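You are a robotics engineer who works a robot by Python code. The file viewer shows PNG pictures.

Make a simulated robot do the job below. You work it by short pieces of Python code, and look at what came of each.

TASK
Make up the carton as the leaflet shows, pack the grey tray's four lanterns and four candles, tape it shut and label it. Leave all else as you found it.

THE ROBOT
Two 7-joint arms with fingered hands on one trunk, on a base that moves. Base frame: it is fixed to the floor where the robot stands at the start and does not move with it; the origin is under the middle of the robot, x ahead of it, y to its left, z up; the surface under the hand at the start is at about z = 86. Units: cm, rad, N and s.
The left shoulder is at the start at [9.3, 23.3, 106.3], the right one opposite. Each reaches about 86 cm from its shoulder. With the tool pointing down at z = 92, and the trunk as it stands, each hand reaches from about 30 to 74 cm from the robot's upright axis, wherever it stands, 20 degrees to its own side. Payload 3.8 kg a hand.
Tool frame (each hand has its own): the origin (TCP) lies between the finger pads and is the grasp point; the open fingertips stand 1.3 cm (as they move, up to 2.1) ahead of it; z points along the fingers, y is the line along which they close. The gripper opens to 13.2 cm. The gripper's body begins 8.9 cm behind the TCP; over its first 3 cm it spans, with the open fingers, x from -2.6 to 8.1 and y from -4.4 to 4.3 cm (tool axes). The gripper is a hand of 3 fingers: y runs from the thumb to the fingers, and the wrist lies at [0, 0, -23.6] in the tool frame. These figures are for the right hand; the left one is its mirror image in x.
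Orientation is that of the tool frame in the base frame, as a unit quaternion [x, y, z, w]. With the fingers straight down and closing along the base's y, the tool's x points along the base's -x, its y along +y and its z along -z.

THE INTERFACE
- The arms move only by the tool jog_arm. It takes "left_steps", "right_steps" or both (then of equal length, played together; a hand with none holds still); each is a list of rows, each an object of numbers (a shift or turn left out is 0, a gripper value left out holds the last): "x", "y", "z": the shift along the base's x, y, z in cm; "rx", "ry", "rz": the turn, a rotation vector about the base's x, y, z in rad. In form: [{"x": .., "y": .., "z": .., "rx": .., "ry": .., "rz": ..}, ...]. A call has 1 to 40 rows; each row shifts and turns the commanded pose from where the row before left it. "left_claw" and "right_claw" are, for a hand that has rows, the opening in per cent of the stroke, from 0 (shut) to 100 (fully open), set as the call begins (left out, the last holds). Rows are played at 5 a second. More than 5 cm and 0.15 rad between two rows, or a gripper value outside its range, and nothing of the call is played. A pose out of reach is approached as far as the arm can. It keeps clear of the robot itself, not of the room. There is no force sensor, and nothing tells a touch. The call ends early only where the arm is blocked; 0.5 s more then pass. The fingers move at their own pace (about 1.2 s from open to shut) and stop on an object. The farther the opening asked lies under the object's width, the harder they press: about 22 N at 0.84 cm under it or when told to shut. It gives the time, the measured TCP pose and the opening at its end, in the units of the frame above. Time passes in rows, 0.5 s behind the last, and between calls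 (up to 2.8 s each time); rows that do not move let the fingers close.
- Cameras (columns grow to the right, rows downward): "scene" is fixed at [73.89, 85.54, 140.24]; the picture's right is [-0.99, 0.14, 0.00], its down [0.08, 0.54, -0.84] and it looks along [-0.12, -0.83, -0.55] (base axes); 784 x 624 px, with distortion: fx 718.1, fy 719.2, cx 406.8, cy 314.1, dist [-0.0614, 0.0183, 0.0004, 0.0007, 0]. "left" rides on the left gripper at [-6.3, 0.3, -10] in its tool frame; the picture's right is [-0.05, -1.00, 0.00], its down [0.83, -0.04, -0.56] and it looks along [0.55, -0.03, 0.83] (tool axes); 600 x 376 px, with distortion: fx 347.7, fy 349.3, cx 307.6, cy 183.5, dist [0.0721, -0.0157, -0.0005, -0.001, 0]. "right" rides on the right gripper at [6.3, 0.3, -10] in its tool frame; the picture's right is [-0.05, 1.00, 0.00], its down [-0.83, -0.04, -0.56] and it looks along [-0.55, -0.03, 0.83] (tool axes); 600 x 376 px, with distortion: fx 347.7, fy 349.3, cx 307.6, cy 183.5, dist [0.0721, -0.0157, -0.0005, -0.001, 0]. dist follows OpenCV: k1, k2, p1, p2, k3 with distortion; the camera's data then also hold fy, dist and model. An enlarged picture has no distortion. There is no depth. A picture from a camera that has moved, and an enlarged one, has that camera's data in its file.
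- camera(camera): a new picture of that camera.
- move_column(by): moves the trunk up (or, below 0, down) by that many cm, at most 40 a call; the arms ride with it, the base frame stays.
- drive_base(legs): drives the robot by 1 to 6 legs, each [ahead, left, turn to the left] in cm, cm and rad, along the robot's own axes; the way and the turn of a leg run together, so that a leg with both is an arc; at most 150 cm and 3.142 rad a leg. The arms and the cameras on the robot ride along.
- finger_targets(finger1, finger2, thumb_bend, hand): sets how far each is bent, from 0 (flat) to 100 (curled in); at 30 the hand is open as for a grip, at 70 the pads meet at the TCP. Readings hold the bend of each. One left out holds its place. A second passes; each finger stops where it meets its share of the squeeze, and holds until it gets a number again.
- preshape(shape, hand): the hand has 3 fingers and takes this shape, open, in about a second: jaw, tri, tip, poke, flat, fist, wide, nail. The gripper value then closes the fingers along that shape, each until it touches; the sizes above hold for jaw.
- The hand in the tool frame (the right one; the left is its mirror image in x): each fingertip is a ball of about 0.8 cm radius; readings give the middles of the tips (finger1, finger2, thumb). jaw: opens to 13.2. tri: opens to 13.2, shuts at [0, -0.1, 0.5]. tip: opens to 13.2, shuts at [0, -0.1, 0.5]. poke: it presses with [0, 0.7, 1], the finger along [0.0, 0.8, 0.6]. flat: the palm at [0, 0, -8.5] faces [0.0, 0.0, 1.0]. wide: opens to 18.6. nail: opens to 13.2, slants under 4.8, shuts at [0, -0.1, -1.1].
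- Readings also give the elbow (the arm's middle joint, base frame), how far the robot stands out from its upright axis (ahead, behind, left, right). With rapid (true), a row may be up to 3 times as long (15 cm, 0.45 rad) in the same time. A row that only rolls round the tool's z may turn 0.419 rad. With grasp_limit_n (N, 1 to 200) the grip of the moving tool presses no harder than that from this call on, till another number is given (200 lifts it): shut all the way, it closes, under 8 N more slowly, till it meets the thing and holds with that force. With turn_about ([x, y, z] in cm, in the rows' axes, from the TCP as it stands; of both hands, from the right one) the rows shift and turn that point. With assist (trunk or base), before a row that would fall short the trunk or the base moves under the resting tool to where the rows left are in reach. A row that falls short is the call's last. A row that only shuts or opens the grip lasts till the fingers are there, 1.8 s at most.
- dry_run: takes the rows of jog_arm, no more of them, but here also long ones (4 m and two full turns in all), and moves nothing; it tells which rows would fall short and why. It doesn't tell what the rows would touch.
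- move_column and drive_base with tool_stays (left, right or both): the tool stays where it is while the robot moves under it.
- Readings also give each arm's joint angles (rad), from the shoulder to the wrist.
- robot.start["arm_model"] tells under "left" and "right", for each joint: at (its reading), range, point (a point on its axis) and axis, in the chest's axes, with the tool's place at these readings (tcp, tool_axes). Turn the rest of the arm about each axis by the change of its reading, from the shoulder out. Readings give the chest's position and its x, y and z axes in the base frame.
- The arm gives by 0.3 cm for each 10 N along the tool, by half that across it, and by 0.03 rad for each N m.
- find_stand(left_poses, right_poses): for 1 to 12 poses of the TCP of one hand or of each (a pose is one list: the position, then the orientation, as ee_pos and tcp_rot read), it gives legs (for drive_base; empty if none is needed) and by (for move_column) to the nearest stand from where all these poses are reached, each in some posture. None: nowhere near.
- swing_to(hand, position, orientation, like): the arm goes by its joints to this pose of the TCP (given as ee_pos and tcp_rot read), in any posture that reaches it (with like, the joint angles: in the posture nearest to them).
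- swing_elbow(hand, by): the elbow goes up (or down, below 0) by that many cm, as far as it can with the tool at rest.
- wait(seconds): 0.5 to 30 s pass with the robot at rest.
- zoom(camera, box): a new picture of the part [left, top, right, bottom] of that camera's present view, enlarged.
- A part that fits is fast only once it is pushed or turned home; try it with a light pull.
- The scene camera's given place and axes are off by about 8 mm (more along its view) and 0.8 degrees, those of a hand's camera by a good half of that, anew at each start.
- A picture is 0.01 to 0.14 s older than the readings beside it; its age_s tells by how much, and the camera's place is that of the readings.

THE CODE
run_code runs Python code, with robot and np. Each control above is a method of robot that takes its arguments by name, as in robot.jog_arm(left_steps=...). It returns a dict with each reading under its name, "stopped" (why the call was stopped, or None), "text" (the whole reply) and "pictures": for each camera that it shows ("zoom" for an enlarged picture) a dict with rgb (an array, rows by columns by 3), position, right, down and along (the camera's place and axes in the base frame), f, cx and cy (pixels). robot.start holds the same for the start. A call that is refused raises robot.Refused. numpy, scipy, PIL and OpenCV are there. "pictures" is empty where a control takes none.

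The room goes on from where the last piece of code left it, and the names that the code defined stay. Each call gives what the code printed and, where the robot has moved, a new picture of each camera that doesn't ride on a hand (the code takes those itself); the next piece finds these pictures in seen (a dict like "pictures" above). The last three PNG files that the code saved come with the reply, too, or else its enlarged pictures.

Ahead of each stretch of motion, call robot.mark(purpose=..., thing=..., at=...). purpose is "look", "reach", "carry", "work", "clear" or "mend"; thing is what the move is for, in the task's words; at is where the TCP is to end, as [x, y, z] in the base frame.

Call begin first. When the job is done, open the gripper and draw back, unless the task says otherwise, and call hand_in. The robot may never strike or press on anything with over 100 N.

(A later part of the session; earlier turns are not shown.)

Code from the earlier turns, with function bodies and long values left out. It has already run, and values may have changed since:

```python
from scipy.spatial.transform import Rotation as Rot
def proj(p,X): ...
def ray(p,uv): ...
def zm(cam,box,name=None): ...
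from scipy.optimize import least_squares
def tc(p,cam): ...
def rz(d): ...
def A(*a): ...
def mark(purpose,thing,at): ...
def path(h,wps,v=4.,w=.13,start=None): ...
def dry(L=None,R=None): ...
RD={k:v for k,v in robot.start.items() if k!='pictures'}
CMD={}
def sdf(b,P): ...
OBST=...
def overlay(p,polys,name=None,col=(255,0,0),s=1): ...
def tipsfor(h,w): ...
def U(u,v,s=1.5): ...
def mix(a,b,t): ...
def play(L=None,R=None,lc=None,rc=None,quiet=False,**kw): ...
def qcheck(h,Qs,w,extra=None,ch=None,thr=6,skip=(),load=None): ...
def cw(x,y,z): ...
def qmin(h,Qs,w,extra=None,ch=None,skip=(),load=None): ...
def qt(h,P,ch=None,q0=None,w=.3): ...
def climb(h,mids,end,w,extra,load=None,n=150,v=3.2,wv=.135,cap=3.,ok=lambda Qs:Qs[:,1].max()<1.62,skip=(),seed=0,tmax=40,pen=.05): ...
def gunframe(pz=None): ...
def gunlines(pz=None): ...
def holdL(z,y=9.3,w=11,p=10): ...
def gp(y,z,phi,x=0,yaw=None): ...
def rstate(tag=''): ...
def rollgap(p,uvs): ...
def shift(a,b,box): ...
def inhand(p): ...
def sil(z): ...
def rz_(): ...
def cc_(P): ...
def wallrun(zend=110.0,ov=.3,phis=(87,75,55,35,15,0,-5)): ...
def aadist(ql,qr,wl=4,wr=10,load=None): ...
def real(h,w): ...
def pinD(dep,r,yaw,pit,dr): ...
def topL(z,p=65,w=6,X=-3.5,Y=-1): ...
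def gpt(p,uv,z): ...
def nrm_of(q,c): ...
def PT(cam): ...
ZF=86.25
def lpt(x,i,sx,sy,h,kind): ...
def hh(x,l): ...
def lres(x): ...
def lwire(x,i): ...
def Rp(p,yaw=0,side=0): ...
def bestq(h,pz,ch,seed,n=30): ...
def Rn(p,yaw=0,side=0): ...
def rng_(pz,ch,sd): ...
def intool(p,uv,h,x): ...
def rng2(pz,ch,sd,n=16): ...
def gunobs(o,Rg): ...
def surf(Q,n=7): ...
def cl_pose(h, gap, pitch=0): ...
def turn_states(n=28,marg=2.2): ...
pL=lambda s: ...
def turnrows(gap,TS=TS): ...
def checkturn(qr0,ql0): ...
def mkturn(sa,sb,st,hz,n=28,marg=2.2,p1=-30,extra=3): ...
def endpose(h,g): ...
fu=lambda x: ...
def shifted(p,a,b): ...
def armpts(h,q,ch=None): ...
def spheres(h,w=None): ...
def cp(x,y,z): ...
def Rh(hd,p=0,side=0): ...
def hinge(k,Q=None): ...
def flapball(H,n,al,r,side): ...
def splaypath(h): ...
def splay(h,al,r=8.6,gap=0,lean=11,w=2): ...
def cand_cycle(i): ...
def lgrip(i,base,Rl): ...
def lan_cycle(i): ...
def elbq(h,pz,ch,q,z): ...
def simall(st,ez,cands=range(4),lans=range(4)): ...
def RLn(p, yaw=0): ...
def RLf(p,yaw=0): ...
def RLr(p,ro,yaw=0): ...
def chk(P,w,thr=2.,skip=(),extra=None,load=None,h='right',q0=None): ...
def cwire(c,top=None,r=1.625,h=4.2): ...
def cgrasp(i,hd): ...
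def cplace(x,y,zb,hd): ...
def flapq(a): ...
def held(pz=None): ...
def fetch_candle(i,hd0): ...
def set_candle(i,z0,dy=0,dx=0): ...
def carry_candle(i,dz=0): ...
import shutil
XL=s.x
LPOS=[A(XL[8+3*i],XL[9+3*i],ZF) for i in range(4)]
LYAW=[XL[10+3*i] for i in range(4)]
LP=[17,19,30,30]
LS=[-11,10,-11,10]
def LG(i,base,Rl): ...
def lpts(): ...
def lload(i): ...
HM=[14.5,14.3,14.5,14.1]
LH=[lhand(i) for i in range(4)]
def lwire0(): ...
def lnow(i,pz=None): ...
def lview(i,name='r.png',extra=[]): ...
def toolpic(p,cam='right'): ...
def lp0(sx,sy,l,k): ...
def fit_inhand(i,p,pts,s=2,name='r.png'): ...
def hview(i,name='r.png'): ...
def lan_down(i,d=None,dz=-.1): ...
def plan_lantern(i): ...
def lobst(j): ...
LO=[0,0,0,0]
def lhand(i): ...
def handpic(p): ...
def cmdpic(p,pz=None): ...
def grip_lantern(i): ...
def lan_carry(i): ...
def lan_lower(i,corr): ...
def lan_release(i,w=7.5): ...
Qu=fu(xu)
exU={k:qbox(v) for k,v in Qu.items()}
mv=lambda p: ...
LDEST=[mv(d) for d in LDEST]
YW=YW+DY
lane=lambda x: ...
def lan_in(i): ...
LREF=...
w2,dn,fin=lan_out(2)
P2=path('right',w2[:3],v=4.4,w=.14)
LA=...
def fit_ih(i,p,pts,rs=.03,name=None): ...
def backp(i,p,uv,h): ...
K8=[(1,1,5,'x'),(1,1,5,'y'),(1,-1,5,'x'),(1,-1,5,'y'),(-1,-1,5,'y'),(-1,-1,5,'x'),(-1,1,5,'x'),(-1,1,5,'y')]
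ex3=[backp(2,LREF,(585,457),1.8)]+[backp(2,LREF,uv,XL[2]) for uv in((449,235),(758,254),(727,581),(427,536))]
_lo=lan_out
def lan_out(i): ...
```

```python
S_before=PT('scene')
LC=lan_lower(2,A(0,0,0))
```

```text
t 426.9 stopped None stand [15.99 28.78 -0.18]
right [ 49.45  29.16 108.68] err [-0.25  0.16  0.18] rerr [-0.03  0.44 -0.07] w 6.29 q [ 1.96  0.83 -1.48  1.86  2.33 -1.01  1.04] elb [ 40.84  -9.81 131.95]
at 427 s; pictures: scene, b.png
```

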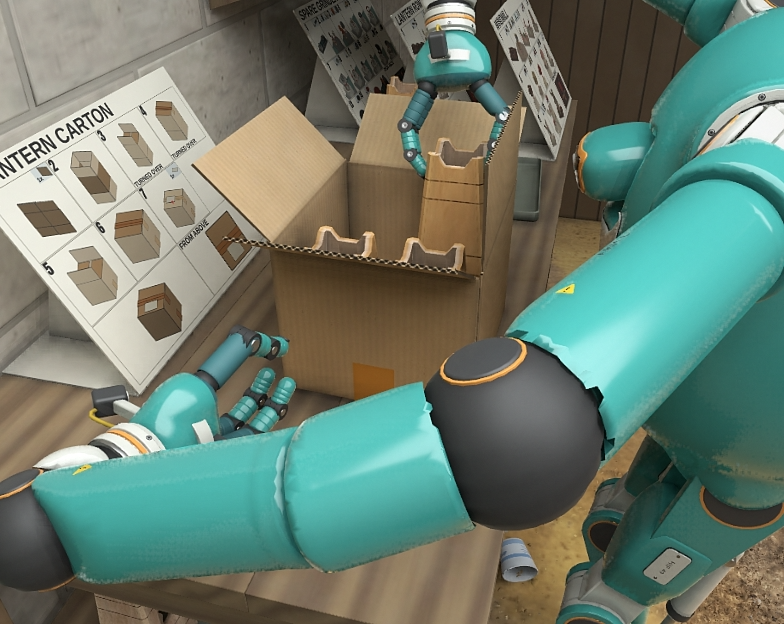

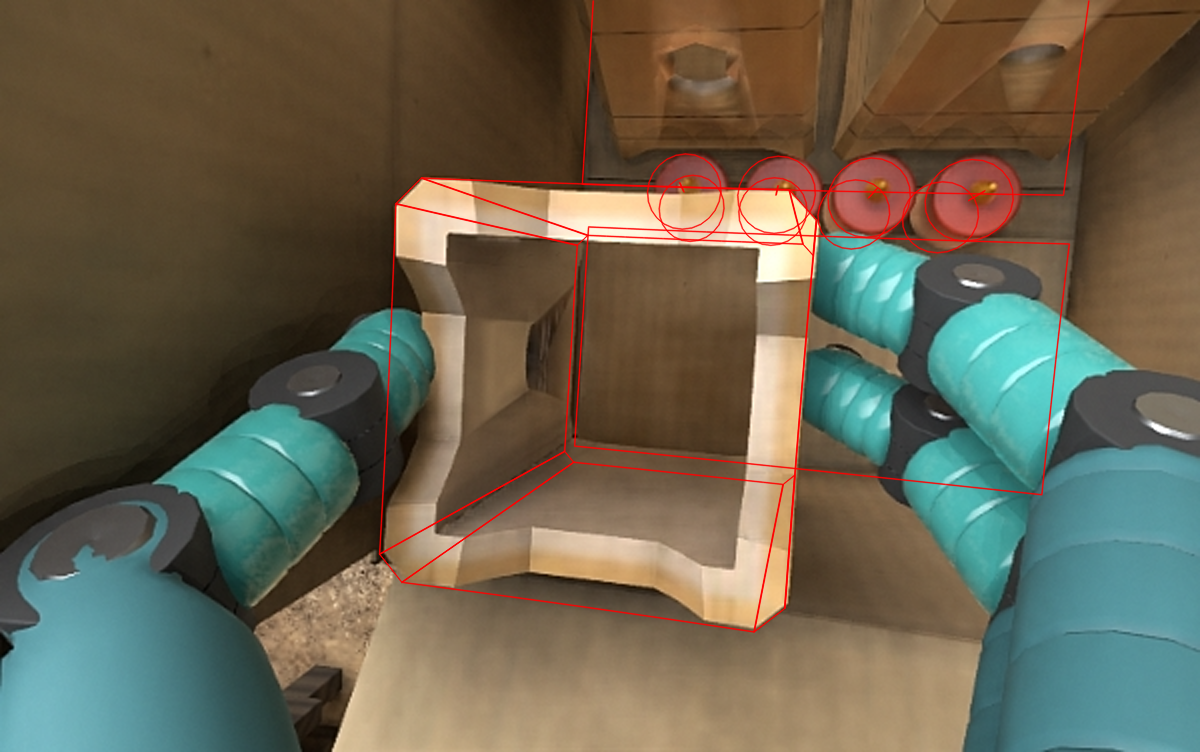

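```python
LD=lan_down(2,LDEST[2]+A(.1,0,0),dz=0.05)
s1_=shift(LC,LD,(215,110,400,300)); print(s1_)
ps=PT('scene'); s2_=shift(S_before,ps,(190,120,280,240)); print('carton shift',s2_)
if np.abs(s1_).max()<1.5 and np.abs(s2_).max()<1:
    shutil.copy('r.png','a.png'); LE=lan_release(2); print('carton shift',shift(S_before,PT('scene'),(190,120,280,240)))
```

```text
t 428.2 stopped None stand [15.98 28.78 -0.18]
right [ 49.62  29.1  101.99] err [-0.17  0.1   0.44] rerr [ 0.09 -0.06 -0.05] w 6.28 q [ 1.87  0.79 -1.57  1.89  2.22 -0.89  1.02] elb [ 42.01  -9.46 128.7 ]
[-0.59 -0.8 ]
carton shift [ 0.06 -0.  ]
right 3 rows e0.00 q2 0.84 dq 0.09 |q6| 1.07 |q7| 1.0 elb [ 41. -10. 132.] {}
t 430.4 stopped None stand [15.98 28.77 -0.18]
right [ 50.96  27.93 109.64] err [-0.13 -0.07  0.09] rerr [ 0.1   0.11 -0.34] w 7.58 q [ 1.96  0.84 -1.48  1.8   2.35 -1.06  0.98] elb [ 40.58 -10.1  132.23]
carton shift [ 0.02 -0.03]
at 430 s; pictures: scene, a.png, r.png
```

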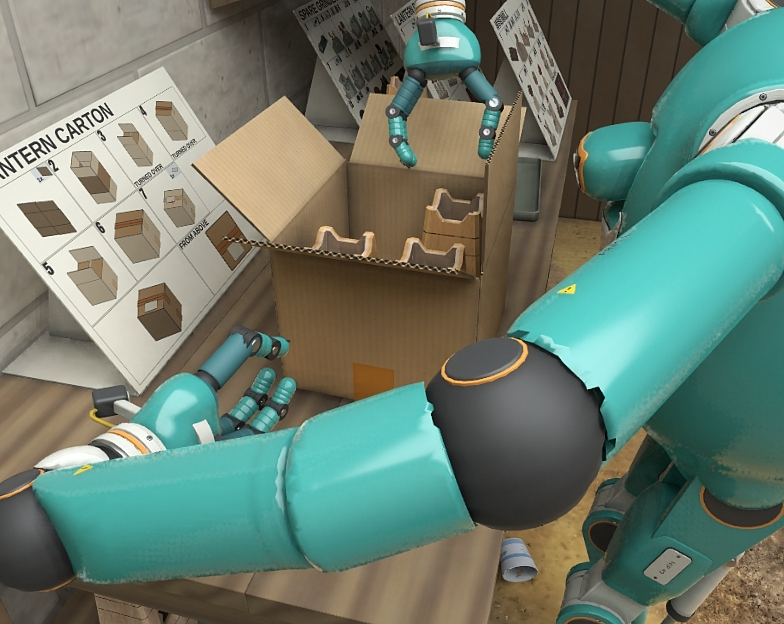

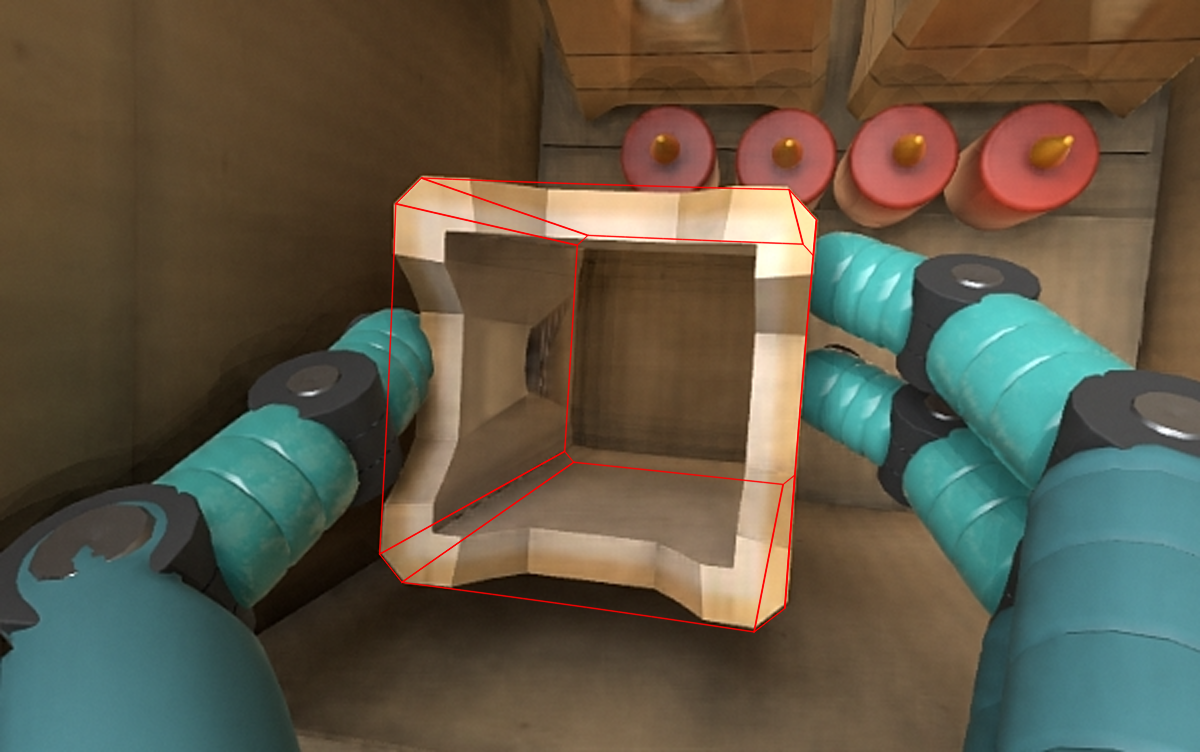

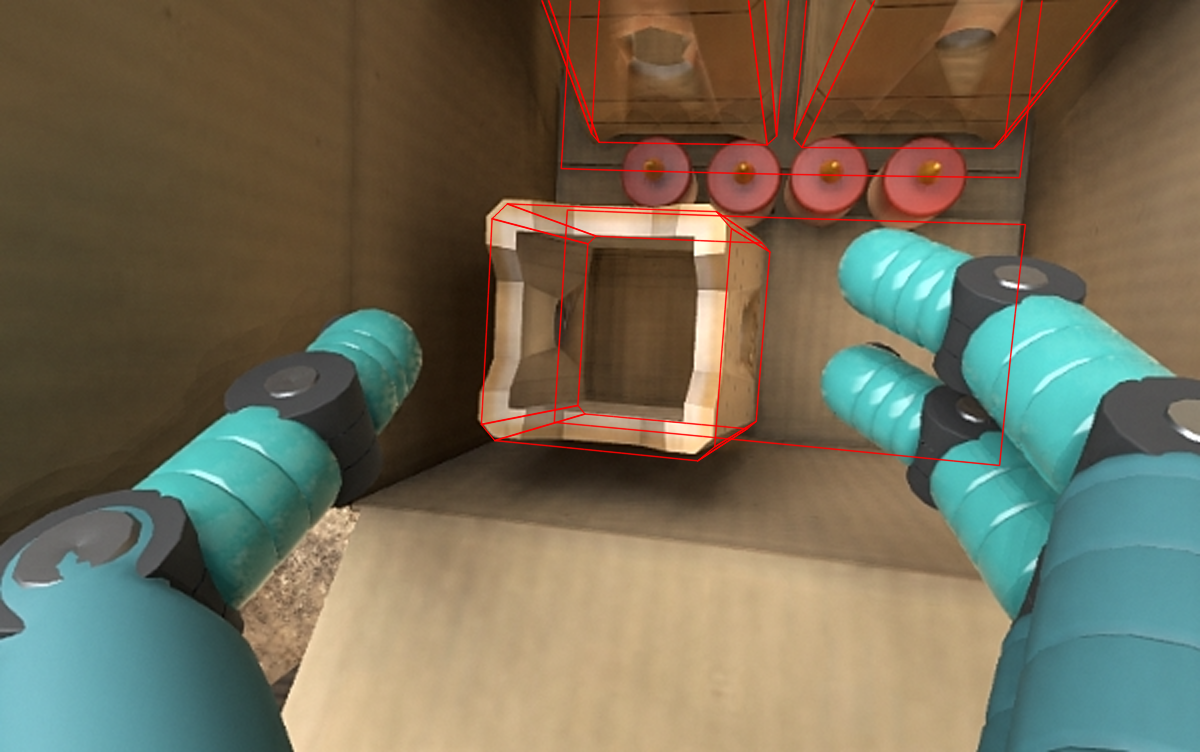

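```python
for p_,hm,sd,dx,off in((32,14.6,10,0,1.),(32,14.8,10,0,1.3),(30,14.8,10,0,1.3),(30,14.8,10,.1,1.3),(30,14.8,12,.1,1.3),(28,14.8,12,.1,1.3),(30,14.9,12,.1,1.45)):
    LP[3]=p_; HM[3]=hm; LS[3]=sd; LO[3]=off; LH[3]=lhand(3); pz=LG(3,LDEST[3]+A(dx,0,0),rz(YW)); o=[]
    for w in(6.5,7.6):
        S,r=spheres('right',w); X=pz[0]+pz[1].apply(S); o.append([round(float(min((sdf(b,X)-r).min() for k,b in OBST.items() if k.startswith('L2'))),2)]+[round(float(min((sdf(exU[k],X)-r).min() for k in ks)),2) for ks in(('D','Dn'),('B','Bn'))])
    print(p_,hm,sd,dx,off,o,(LH[3][0]+LH[3][1].apply(tipsfor('right',6.7))).round(1).tolist())
```

```text
32 14.6 10 0 1.0 [[-0.08, 0.65, 0.89], [-0.13, 0.48, 0.89]] [[1.7, -4.1, 15.8], [-0.4, -4.1, 14.5], [1.4, 4.2, 14.0]]
32 14.8 10 0 1.3 [[0.19, 0.71, 1.23], [0.1, 0.47, 1.23]] [[2.0, -4.1, 16.0], [-0.1, -4.1, 14.7], [1.7, 4.2, 14.2]]
30 14.8 10 0 1.3 [[0.32, 0.76, 1.65], [0.1, 0.47, 1.65]] [[2.0, -4.1, 16.0], [-0.1, -4.1, 14.8], [1.6, 4.2, 14.2]]
30 14.8 10 0.1 1.3 [[0.34, 0.66, 1.65], [0.2, 0.37, 1.65]] [[2.0, -4.1, 16.0], [-0.1, -4.1, 14.8], [1.6, 4.2, 14.2]]
30 14.8 12 0.1 1.3 [[0.2, 0.83, 1.62], [0.16, 0.48, 1.62]] [[1.9, -4.1, 16.1], [-0.2, -4.1, 14.9], [1.7, 4.1, 14.1]]
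28 14.8 12 0.1 1.3 [[0.33, 0.83, 1.88], [0.16, 0.47, 1.88]] [[2.0, -4.1, 16.1], [-0.2, -4.1, 15.0], [1.7, 4.1, 14.1]]
30 14.9 12 0.1 1.45 [[0.37, 0.82, 1.79], [0.16, 0.47, 1.79]] [[2.1, -4.1, 16.2], [-0.0, -4.1, 15.0], [1.9, 4.1, 14.2]]
at 430 s; pictures: none, as the robot has not moved
```

```python
LP[3]=30; HM[3]=14.8; LS[3]=11; LO[3]=1.3; LH[3]=lhand(3); LDEST[3]=LDEST[3]+A(.1,0,0); LPOS[3]=LPOS[3]+A(0,.15,0)
def lan_in(i):
    g=LG(i,LPOS[i],rz(LYAW[i])); p,R0=CMD['right']; f=lambda t:mix(R0,g[1],t)
    pre=(g[0]-rz(LYAW[i]).apply([7.,0,0])+A(0,0,.5),g[1])
    w=[(A(52.5,20,114.5),f(.15)),(A(50.5,10,116),f(.45)),(A(48,-3,112.5),f(.8)),(A(50.5,pre[0][1]*.75,105.5),f(.97)),(A(56,pre[0][1]+.3,102.6),g[1])]
    return w+[pre],g
P,Qs=plan_lantern(3); qcheck('right',Qs,9.6,thr=4)
if qmin('right',Qs,9.6,exU,skip=('FR',))>1:
    mark('reach','lantern',P[-1][0]); ok=play(R=P[:-3],rc=9.6/13.2*100)
    Qs=chk(P[-3:],9.6,thr=4)
    if ok and qmin('right',Qs,9.6,exU,skip=('FR',))>1.8: ok=play(R=P[-3:])
    pr_=PT('right'); LREF=pr_; overlay(cmdpic(pr_),sum([lwire(XL,j) for j in(3,)],[]),'r.png',s=2)
```

```text
right 21 rows e0.00 q2 1.92 dq 0.14 |q6| 1.16 |q7| 2.1 elb [ 28. -23. 129.] {'FR': (0.5, 20, 30), 'An': (1.7, 0, 38), 'Bn': (0.9, 3, 28)}
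right 24 rows e0.00 q2 2.02 dq 0.16 |q6| 1.34 |q7| 2.0 elb [ 39.  -6. 138.] {'shelf': (1.7, 0, 17), 'rimF': (1.6, 0, 61), 'rimR': (1.5, 0, 60), 'Bn': (1.9, 19, 59)}
right 8 rows e0.00 q2 0.81 dq 0.06 |q6| 1.05 |q7| 1.3 elb [ 42.  -8. 130.] {'K1': (1.6, 5, 77), 'K2': (0.9, 5, 73), 'K3': (0.9, 7, 69), 'L2a': (0.8, 5, 59), 'L2b': (1.3, 2, 59), 'L2c': (0.4, 7, 39), 'L2p1': (0.9, 6, 38), 'L2p3': (0.3, 7, 40), 'B': (0.6, 4, 78), 'Bn': (1.5, 4, 158), 'D': (0.7, 7, 31), 'Dn': (0.7, 6, 22)}
right 1 rows e0.00 q2 0.76 dq 0.00 |q6| 0.72 |q7| 1.3 elb [ 42.  -8. 130.] {'L2b': (1.2, 0, 36), 'L2c': (0.1, 0, 38), 'L2p1': (0.6, 0, 38), 'L2p3': (0.2, 0, 40), 'B': (1.7, 0, 32), 'Bn': (1.6, 0, 57), 'D': (0.3, 0, 22), 'Dn': (0.5, 0, 23)}
every row is in reach
right fingertips at the last pose, as now bent (base frame): [[56.0, -49.5, 102.4], [53.9, -49.0, 101.3], [57.9, -40.7, 100.5]]
{'leaf1': (3.8, 19, 20), 'shelf': (2.2, 20, 17), 'FR': (0.5, 20, 30)}
at 430 s; pictures: scene
```

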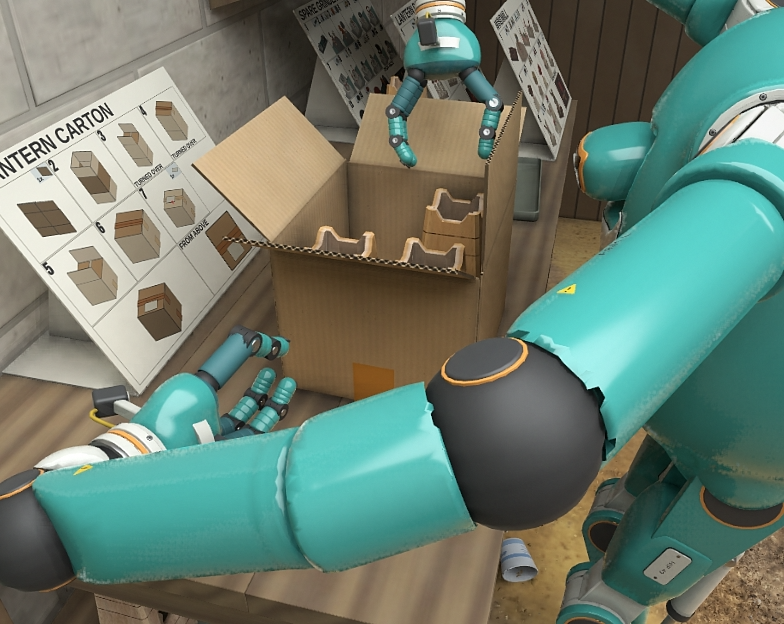

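```python
w,g=lan_in(3); w[0]=(w[0][0]+A(0,0,1.3),w[0][1]); w[1]=(w[1][0]+A(0,0,.6),w[1][1])
P=path('right',w+[g],v=4.6,w=.145); Qs=chk(P,9.6); dry(R=P)
if qmin('right',Qs,9.6,exU,skip=('FR',))>1:
    mark('reach','lantern',P[-1][0]); ok=play(R=P[:-3],rc=9.6/13.2*100)
    Qs=chk(P[-3:],9.6,thr=4)
    if ok and qmin('right',Qs,9.6,exU,skip=('FR',))>1.8: ok=play(R=P[-3:])
    pr_=PT('right'); LREF=pr_; overlay(cmdpic(pr_),sum([lwire(XL,j) for j in(3,)],[]),'r.png',s=2)
```

```text
right 21 rows e0.00 q2 1.92 dq 0.14 |q6| 1.16 |q7| 2.1 elb [ 28. -23. 129.] {'FR': (0.5, 20, 30), 'An': (1.7, 0, 38), 'Bn': (1.9, 3, 28)}
every row is in reach
right fingertips at the last pose, as now bent (base frame): [[56.0, -49.5, 102.4], [53.9, -49.0, 101.3], [57.9, -40.7, 100.5]]
t 434.6 stopped None stand [15.98 28.78 -0.18]
right [ 59.15 -21.36 102.54] err [ 0.09 -0.03  0.27] rerr [ 0.18 -0.14 -0.1 ] w 9.44 q [ 1.89  1.68 -1.9   1.92  1.44 -0.84  2.01] elb [ 18.66 -25.44 129.93]
right 3 rows e0.00 q2 1.58 dq 0.13 |q6| 0.81 |q7| 2.0 elb [ 28. -22. 129.] {'leaf1': (3.8, 1, 20), 'shelf': (2.1, 2, 17), 'FR': (0.5, 2, 30)}
t 435.9 stopped None stand [15.98 28.77 -0.18]
right [ 68.89 -20.54 101.71] err [-0.15 -0.07  0.26] rerr [0.24 0.02 0.04] w 9.44 q [ 1.87  1.38 -1.9   1.57  1.58 -0.79  1.93] elb [ 28.58 -22.55 130.03]
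at 436 s; pictures: scene, r.png
```

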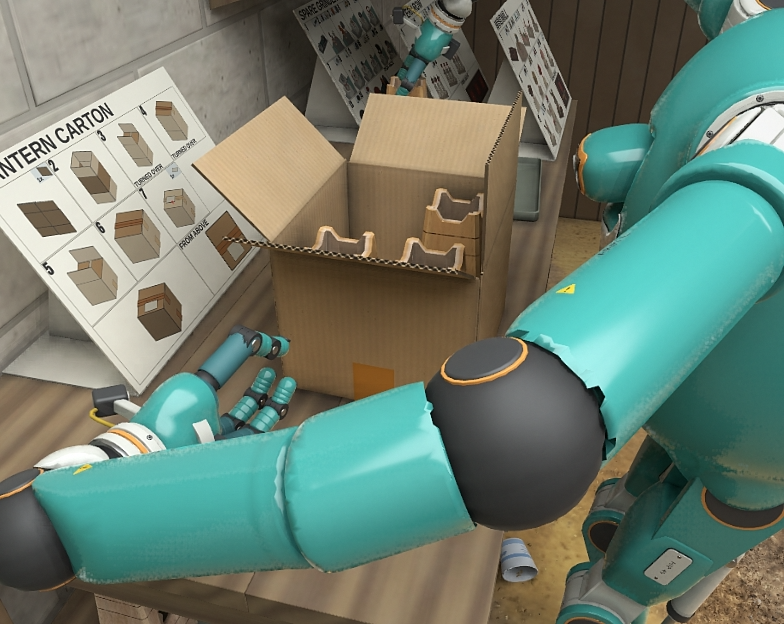

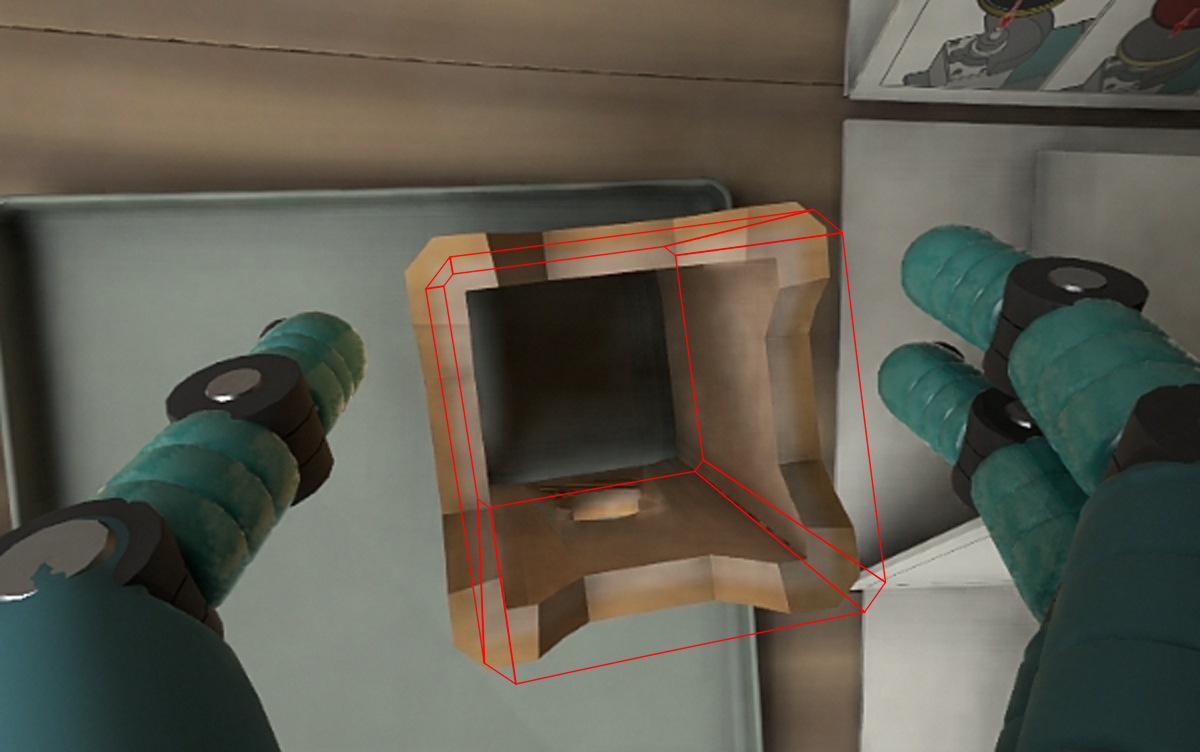

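```python
import inspect
import time
grip_lantern(3)
w2,dn,fin=lan_out(3)
for w_ in w2: print(w_[0].round(2))
P1=path('right',w2[:3],v=4.4,w=.14); Q1=chk(P1,6.7,skip=('tray','table'),load=lload(3)); dry(R=P1)
```

```text
w 6.57 [[1.26, 3.77, 0.57], [-1.28, 3.81, 0.51], [-0.05, -4.5, 0.48]]
[ 68.52 -20.35 102.25]
[ 60.55 -20.68 102.85]
[ 53.05 -19.28 105.45]
[ 46.52 -11.94 112.2 ]
[ 46.04   1.27 124.  ]
[ 49.65   9.52 129.83]
[ 56.87  22.57 128.7 ]
[ 59.25  30.27 122.2 ]
right 5 rows e0.00 q2 1.88 dq 0.16 |q6| 0.98 |q7| 2.0 elb [ 13. -26. 130.] {'shelf': (1.6, 0, 17), 'rimF': (1.6, 0, 61), 'rimR': (1.5, 0, 60)}
every row is in reach
right fingertips at the last pose, as now bent (base frame): [[41.8, -41.7, 106.3], [39.8, -41.2, 105.2], [43.5, -33.7, 104.5]]
at 438 s; pictures: scene
```

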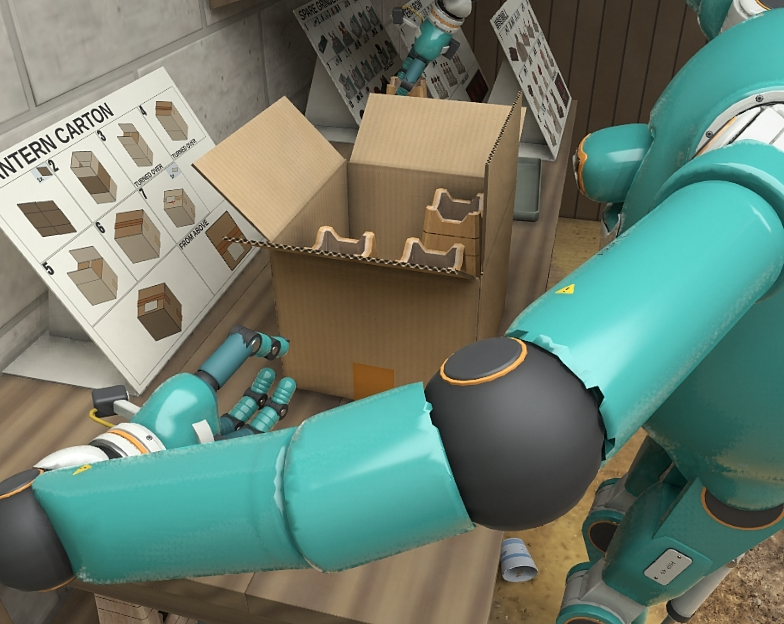

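```python
mark('carry','lantern',w2[-1][0])
ok=play(R=P1)
LA=hview(3)
from PIL import Image
Image.fromarray(LREF['rgb']).resize((1200,752),Image.LANCZOS).save('a.png')
```

```text
t 439.3 stopped None stand [15.98 28.77 -0.18]
right [ 52.93 -19.11 105.48] err [-0.12  0.17  0.03] rerr [ 0.16 -0.04 -0.11] w 6.25 q [ 1.97  1.87 -1.86  2.15  1.42 -0.97  2.05] elb [ 12.58 -25.49 130.2 ]
at 439 s; pictures: scene, r.png, a.png
```

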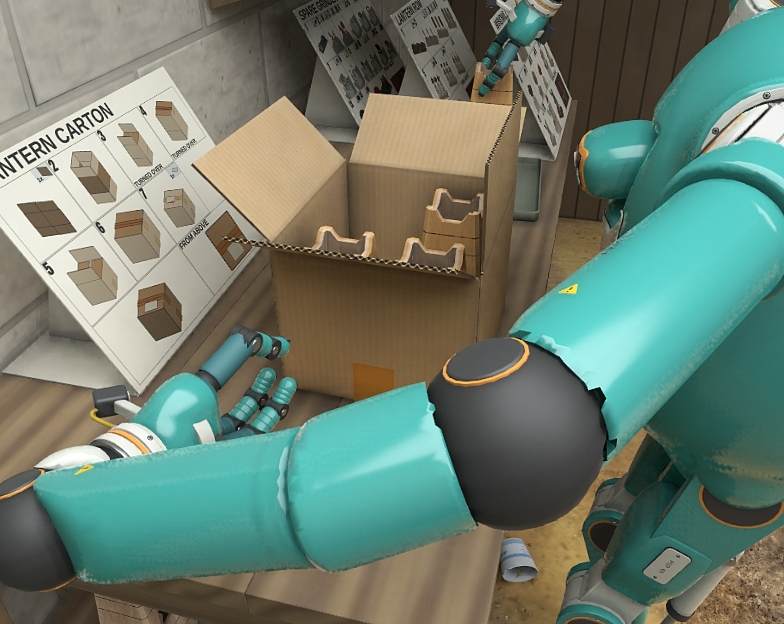

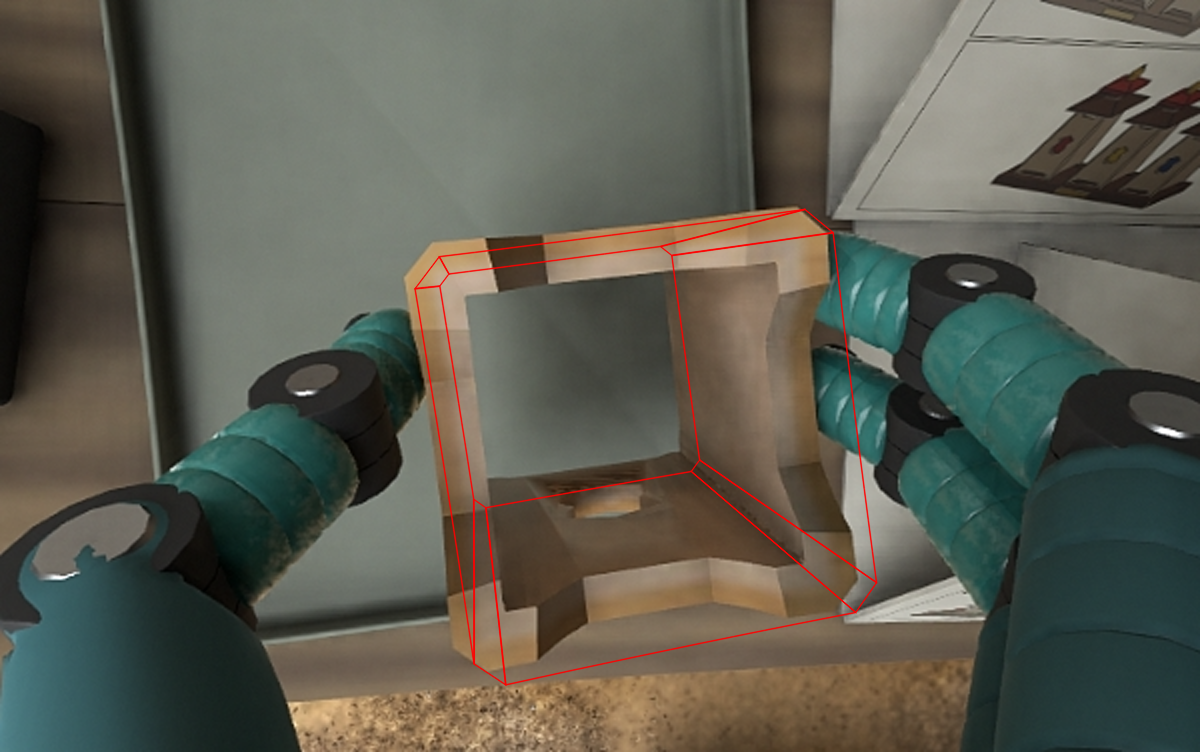

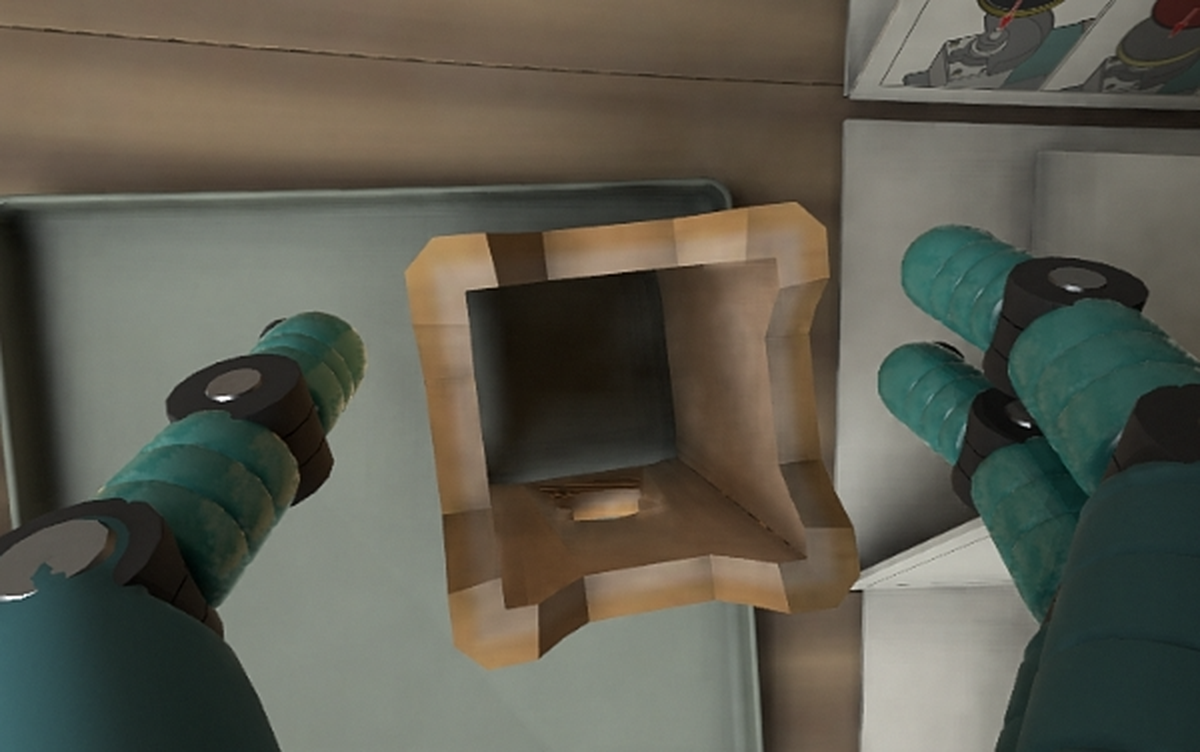

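```python
print(K8); print(LH[3][0], LH[3][1].as_rotvec()); print(LDEST)
```

```text
[(1, 1, 5, 'x'), (1, 1, 5, 'y'), (1, -1, 5, 'x'), (1, -1, 5, 'y'), (-1, -1, 5, 'y'), (-1, -1, 5, 'x'), (-1, 1, 5, 'x'), (-1, 1, 5, 'y')]
[ 1.07  0.04 15.2 ] [ 2.85 -0.07  0.76]
[array([49.71, 42.53, 86.58]), array([59.74, 42.09, 86.58]), array([49.41, 28.63, 86.58]), array([59.46, 28.2 , 86.58])]
at 439 s; pictures: none, as the robot has not moved
```

```python
ptsR=list(zip(K8,[(432,237),(406,270),(797,202),(826,225),(860,577),(835,607),(485,668),(455,648)]))
fit_ih(3,LREF,ptsR,rs=.002)
Htop=hh(XL,5)-ZF; print(Htop)
inn=[backp(3,LREF,uv,Htop) for uv in[(467,292),(776,258),(806,557),(508,608)]]; ib=backp(3,LREF,(677,460),0); print(np.round(inn,2),ib.round(2))
ptsA=list(zip(K8,[(431,241),(404,278),(796,206),(826,229),(857,577),(833,610),(485,672),(452,650)]))+list(zip(inn,[(466,296),(776,262),(802,560),(504,610)]))+[(ib,(680,452))]
fit_ih(3,LA,ptsA,name='r.png')
w2,dn,fin=lan_out(3)
P2=path('right',w2[3:],v=4.4,w=.14); Q2=chk(P2,6.7,skip=('tray','table'),load=lload(3))
P3=path('right',dn+fin,start=P2[-1],v=4); Q3=chk(P3,6.7,skip=('tray','table','Bf','Cf','Af','Df'),load=lload(3),q0=Q2[-1],thr=1.2)
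print(qmin('right',Q2,6.7,exU,load=lload(3)))
for w_ in dn+fin: print(w_[0].round(2))
```

```text
shift [ 0.2   0.16 -0.04] rot [ 0.   0.  -1.6] res [-0.5  0.4 -0.2 -0.3  0.4  0.1 -0.2  0.5 -0.2  0.1  1.2 -0.3  0.3  0.2 -0.2 -0.6]
-69.02387370551133
[[  8.04   8.18 -69.02]
 [  8.15 -35.63 -69.02]
 [-35.51 -35.59 -69.02]
 [-35.75   7.98 -69.02]] [-4.16 -3.98  0.  ]
shift [-0.06  0.03 -0.02] rot [ 0.2  0.2 -0.1] res [-0.3  0.1  0.4 -2.4  0.1  0.2 -1.   0.6  0.2  1.3  1.2 -0.3 -0.4 -0.3  0.4 -0.3 -0.2 -0.8 -0.7 -0.5  0.9 -0.1  0.8  0.2 -1.9  4.4]
right 19 rows e0.00 q2 2.04 dq 0.13 |q6| 1.32 |q7| 2.0 elb [ 39.  -6. 139.] {'Bn': (1.9, 14, 59)}
right 8 rows e0.00 q2 0.81 dq 0.06 |q6| 1.02 |q7| 1.3 elb [ 42.  -8. 131.] {'K2': (0.9, 5, 73), 'K3': (0.9, 7, 69), 'L2a': (0.8, 5, 75), 'L2c': (0.6, 7, 39), 'L2p3': (0.2, 7, 40), 'B': (0.6, 4, 78), 'D': (0.4, 7, 31), 'Dn': (0.5, 6, 31)}
1.857566466093164
[ 59.62  29.52 113.27]
[ 59.62  29.12 108.65]
[ 59.62  29.12 103.05]
[ 59.62  29.12 101.85]
at 439 s; pictures: r.png
```

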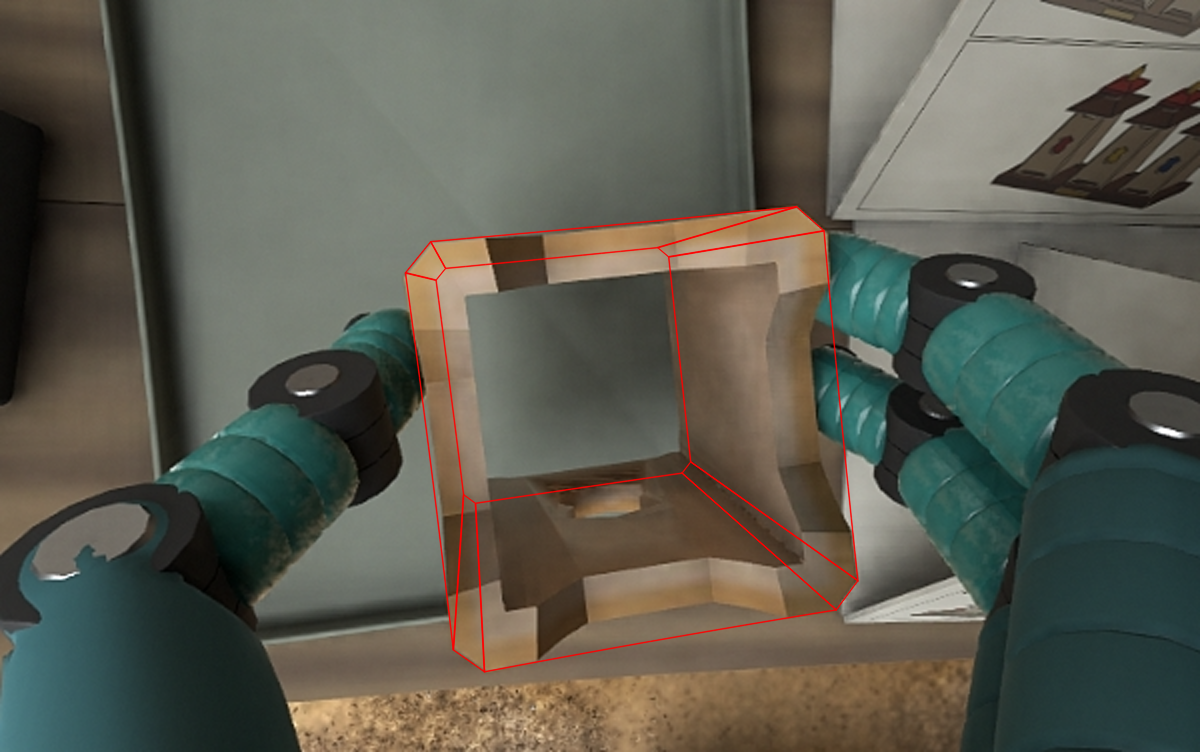

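```python
fit_ih(3,LREF,ptsR,rs=.002)
print(LH[3][1].inv().as_rotvec(), (CMD['right'][1]*LH[3][1].inv()).as_rotvec(degrees=True))
Htop=lp0(*K8[0])[2]; print(Htop)
inn=[backp(3,LREF,uv,Htop) for uv in[(467,292),(776,258),(806,557),(508,608)]]; ib=backp(3,LREF,(677,460),0); print(np.round(inn,2),ib.round(2))
ptsA=list(zip(K8,[(431,241),(404,278),(796,206),(826,229),(857,577),(833,610),(485,672),(452,650)]))+list(zip(inn,[(466,296),(776,262),(802,560),(504,610)]))+[(ib,(680,452))]
fit_ih(3,LA,ptsA,name='r.png')
print((CMD['right'][1]*LH[3][1].inv()).as_rotvec(degrees=True), LH[3][0], LH[2][0])
```

```text
shift [ 0.05 -0.03  0.02] rot [ 0.  -0.   0.1] res [-0.4  0.2 -0.1 -0.5  0.3  0.2 -0.3  0.6 -0.2  0.   1.2 -0.3  0.2  0.3 -0.3 -0.6]
[-2.86  0.03 -0.77] [0.15 0.16 6.59]
17.226126294488665
[[ 2.39  2.4  17.23]
 [ 2.41 -2.38 17.23]
 [-2.35 -2.37 17.23]
 [-2.38  2.38 17.23]] [-4.11 -4.03  0.  ]
shift [-0.01  0.01 -0.02] rot [-0.5 -1.1  0. ] res [-0.9  0.6 -0.2 -1.8  0.6 -0.  -0.4  0.5 -0.2  1.4  0.7 -0.4 -0.4 -0.9  0.5 -0.7 -0.5  0.3 -0.3  0.   0.5  0.2  1.   0.2 -0.4  0.2]
[-0.32 -1.    6.63] [ 0.9  -0.12 15.24] [ 0.38 -0.27 15.12]
at 439 s; pictures: r.png
```

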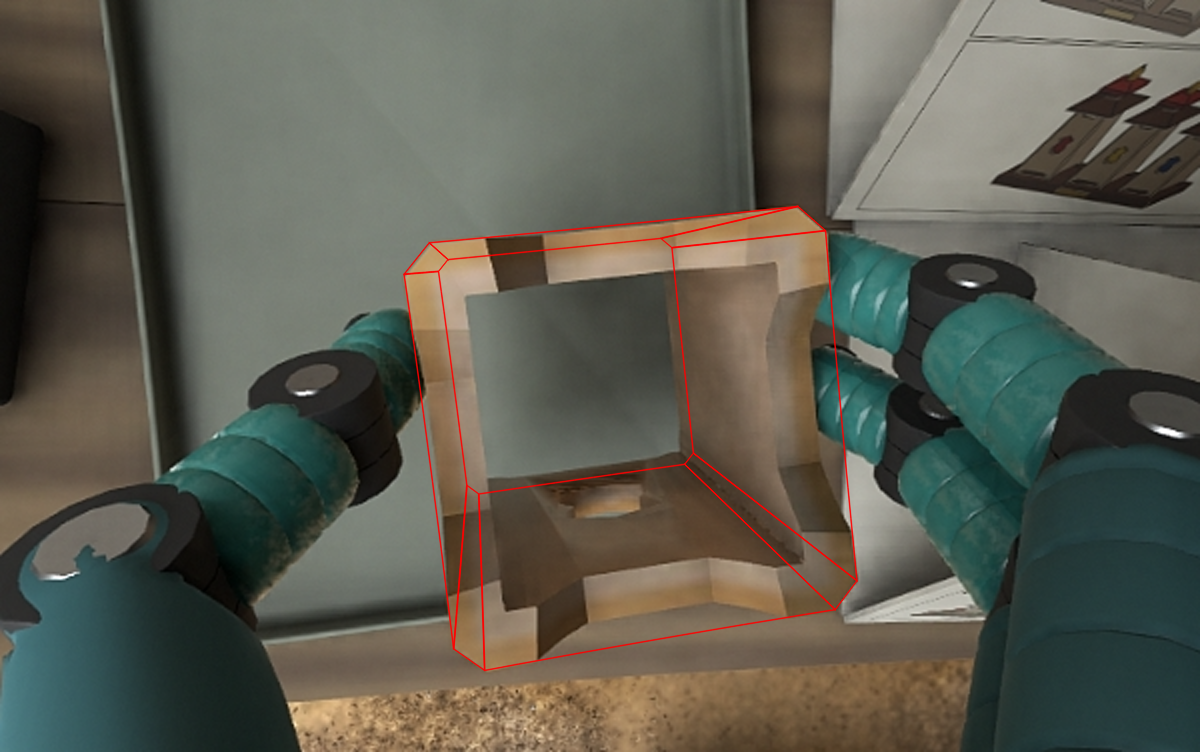

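```python
dn=lan_carry(3)
```

```text
right 19 rows e0.00 q2 2.02 dq 0.12 |q6| 1.34 |q7| 2.0 elb [ 39.  -6. 139.] {'Bn': (1.9, 14, 59)}
right 8 rows e0.00 q2 0.80 dq 0.06 |q6| 1.05 |q7| 1.3 elb [ 42.  -8. 131.] {'K2': (0.9, 5, 73), 'K3': (0.9, 7, 69), 'L2a': (0.8, 5, 75), 'L2c': (0.6, 7, 39), 'L2p3': (0.3, 7, 40), 'B': (0.6, 4, 78), 'D': (0.4, 7, 31), 'Dn': (0.5, 6, 22)}
every row is in reach
right fingertips at the last pose, as now bent (base frame): [[69.9, 4.0, 102.7], [69.2, 2.1, 101.6], [62.5, 6.7, 101.0]]
t 443.6 stopped None stand [15.99 28.79 -0.18]
right [ 59.48  30.26 122.32] err [0.07 0.17 0.08] rerr [ 0.18  0.28 -0.18] w 6.22 q [ 2.26  0.79 -1.51  1.56  2.29 -1.08  1.08] elb [ 38.09  -5.45 140.  ]
at 444 s; pictures: scene, r.png, b.png
```

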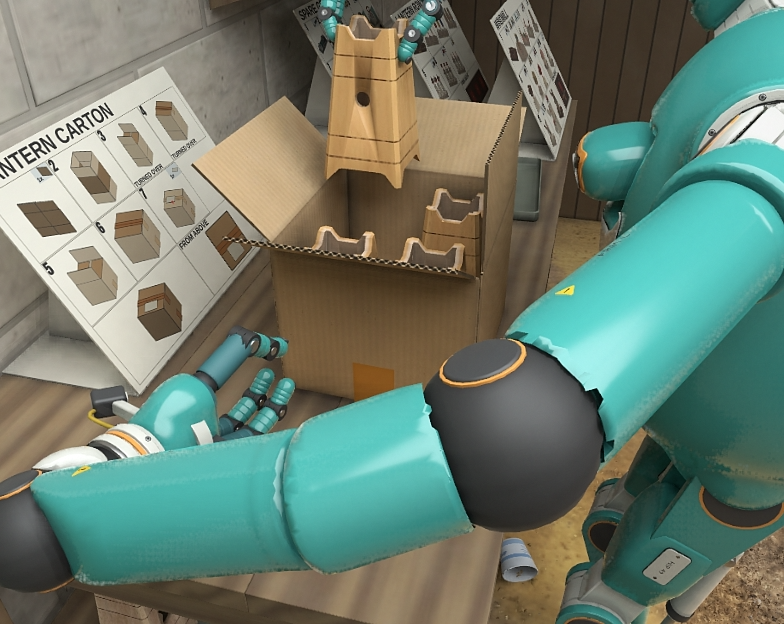

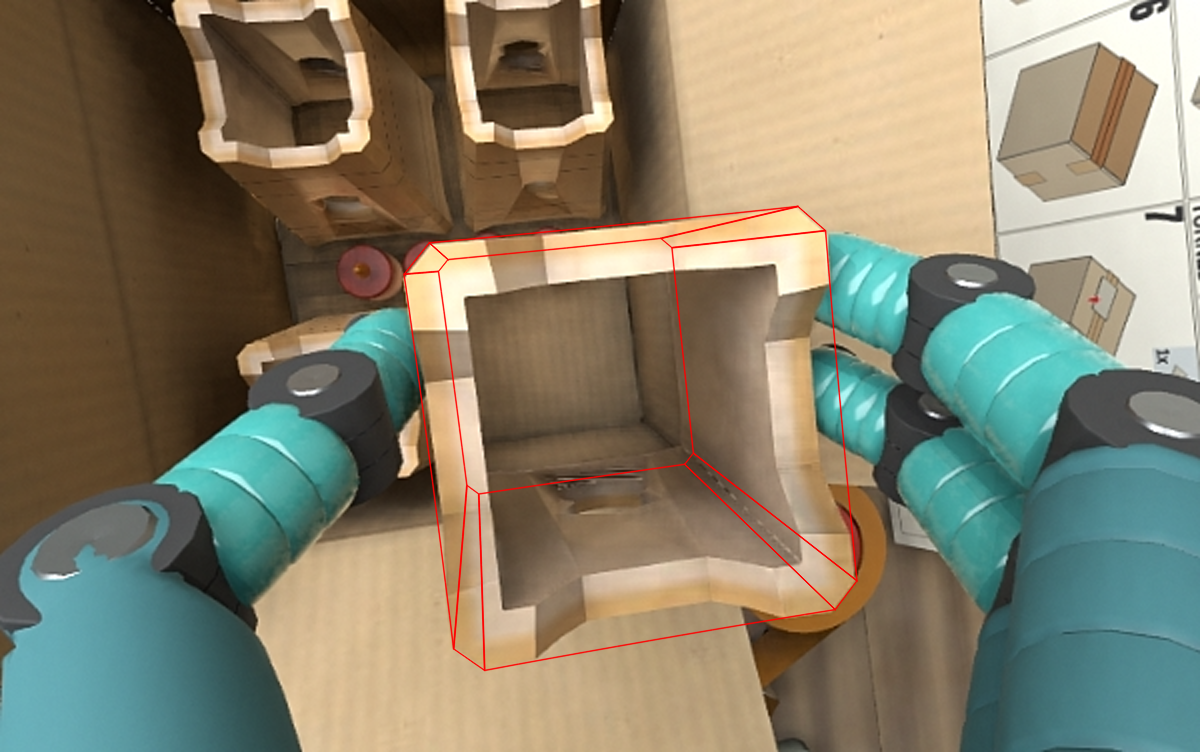

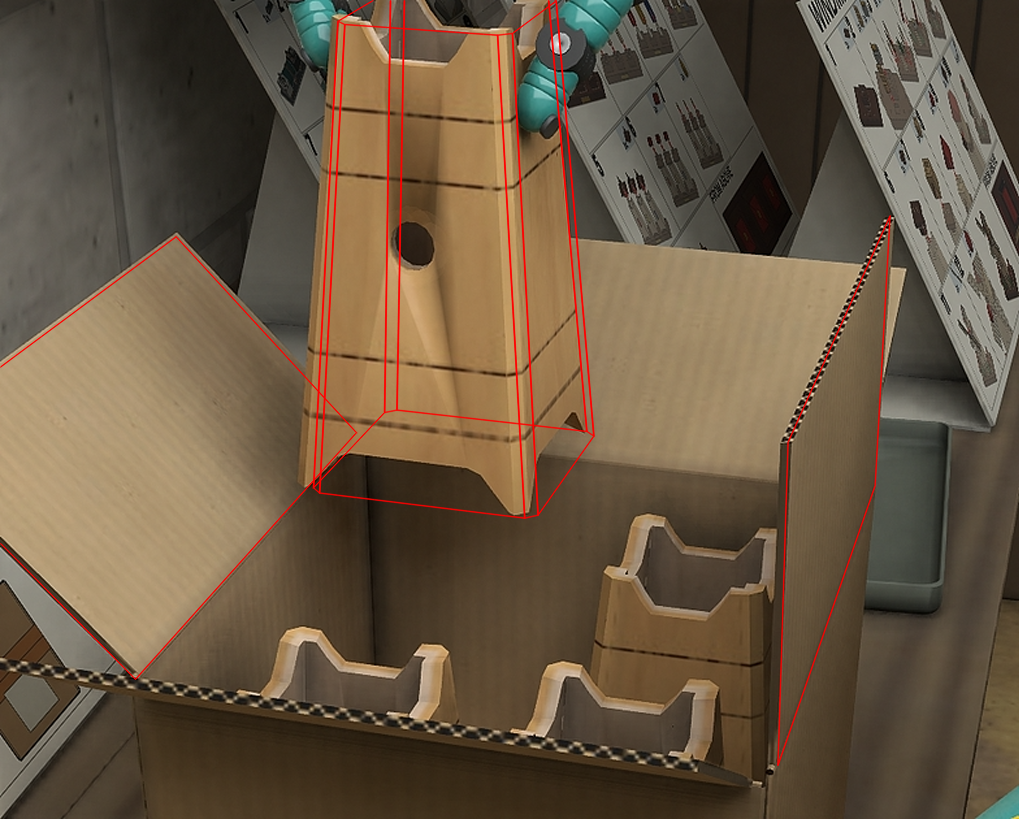

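```python
for n in ['corr','d','KX']:
    print(n,globals().get(n))
print(lnow(3,CMD['right'])[0], lnow(3,CMD['right'])[1].as_rotvec(degrees=True))
print([np.round(w,2).tolist() for w in lwire0()][:2])
zs=tc(zm('scene',[300,130,510,290]),'scene'); b,Rl=lnow(3,CMD['right'])
overlay(zs,[b+A(.42,0,0)+Rl.apply(w) for w in lwire0()]+[LDEST[j]+rz(YW).apply(w_) for j in range(3) for w_ in lwire0()]+[Qu['D'],Qu['B']],'b.png',s=1.3)
p=PT('right'); overlay(cmdpic(p),[Qu['D'],Qu['B'],Qu['Dn'],Qu['Bn']]+[LDEST[j]+rz(YW).apply(w_) for j in range(4) for w_ in lwire0()],'a.png',s=2)
```

```text
corr None
d 18.595084082878685
KX [-5.4, -1.55, 2.1, 5.8]
[ 59.26  29.2  107.  ] [ 0.   -0.   88.15]
[[[4.19, 4.61, 0.0], [4.61, 4.19, 0.0], [4.61, -4.19, 0.0], [4.19, -4.61, 0.0], [-4.19, -4.61, 0.0], [-4.61, -4.19, 0.0], [-4.61, 4.19, 0.0], [-4.19, 4.61, 0.0]], [[2.81, 3.22, 17.23], [3.22, 2.81, 17.23], [3.22, -2.81, 17.23], [2.81, -3.22, 17.23], [-2.81, -3.22, 17.23], [-3.22, -2.81, 17.23], [-3.22, 2.81, 17.23], [-2.81, 3.22, 17.23]]]
at 444 s; pictures: b.png, a.png
```

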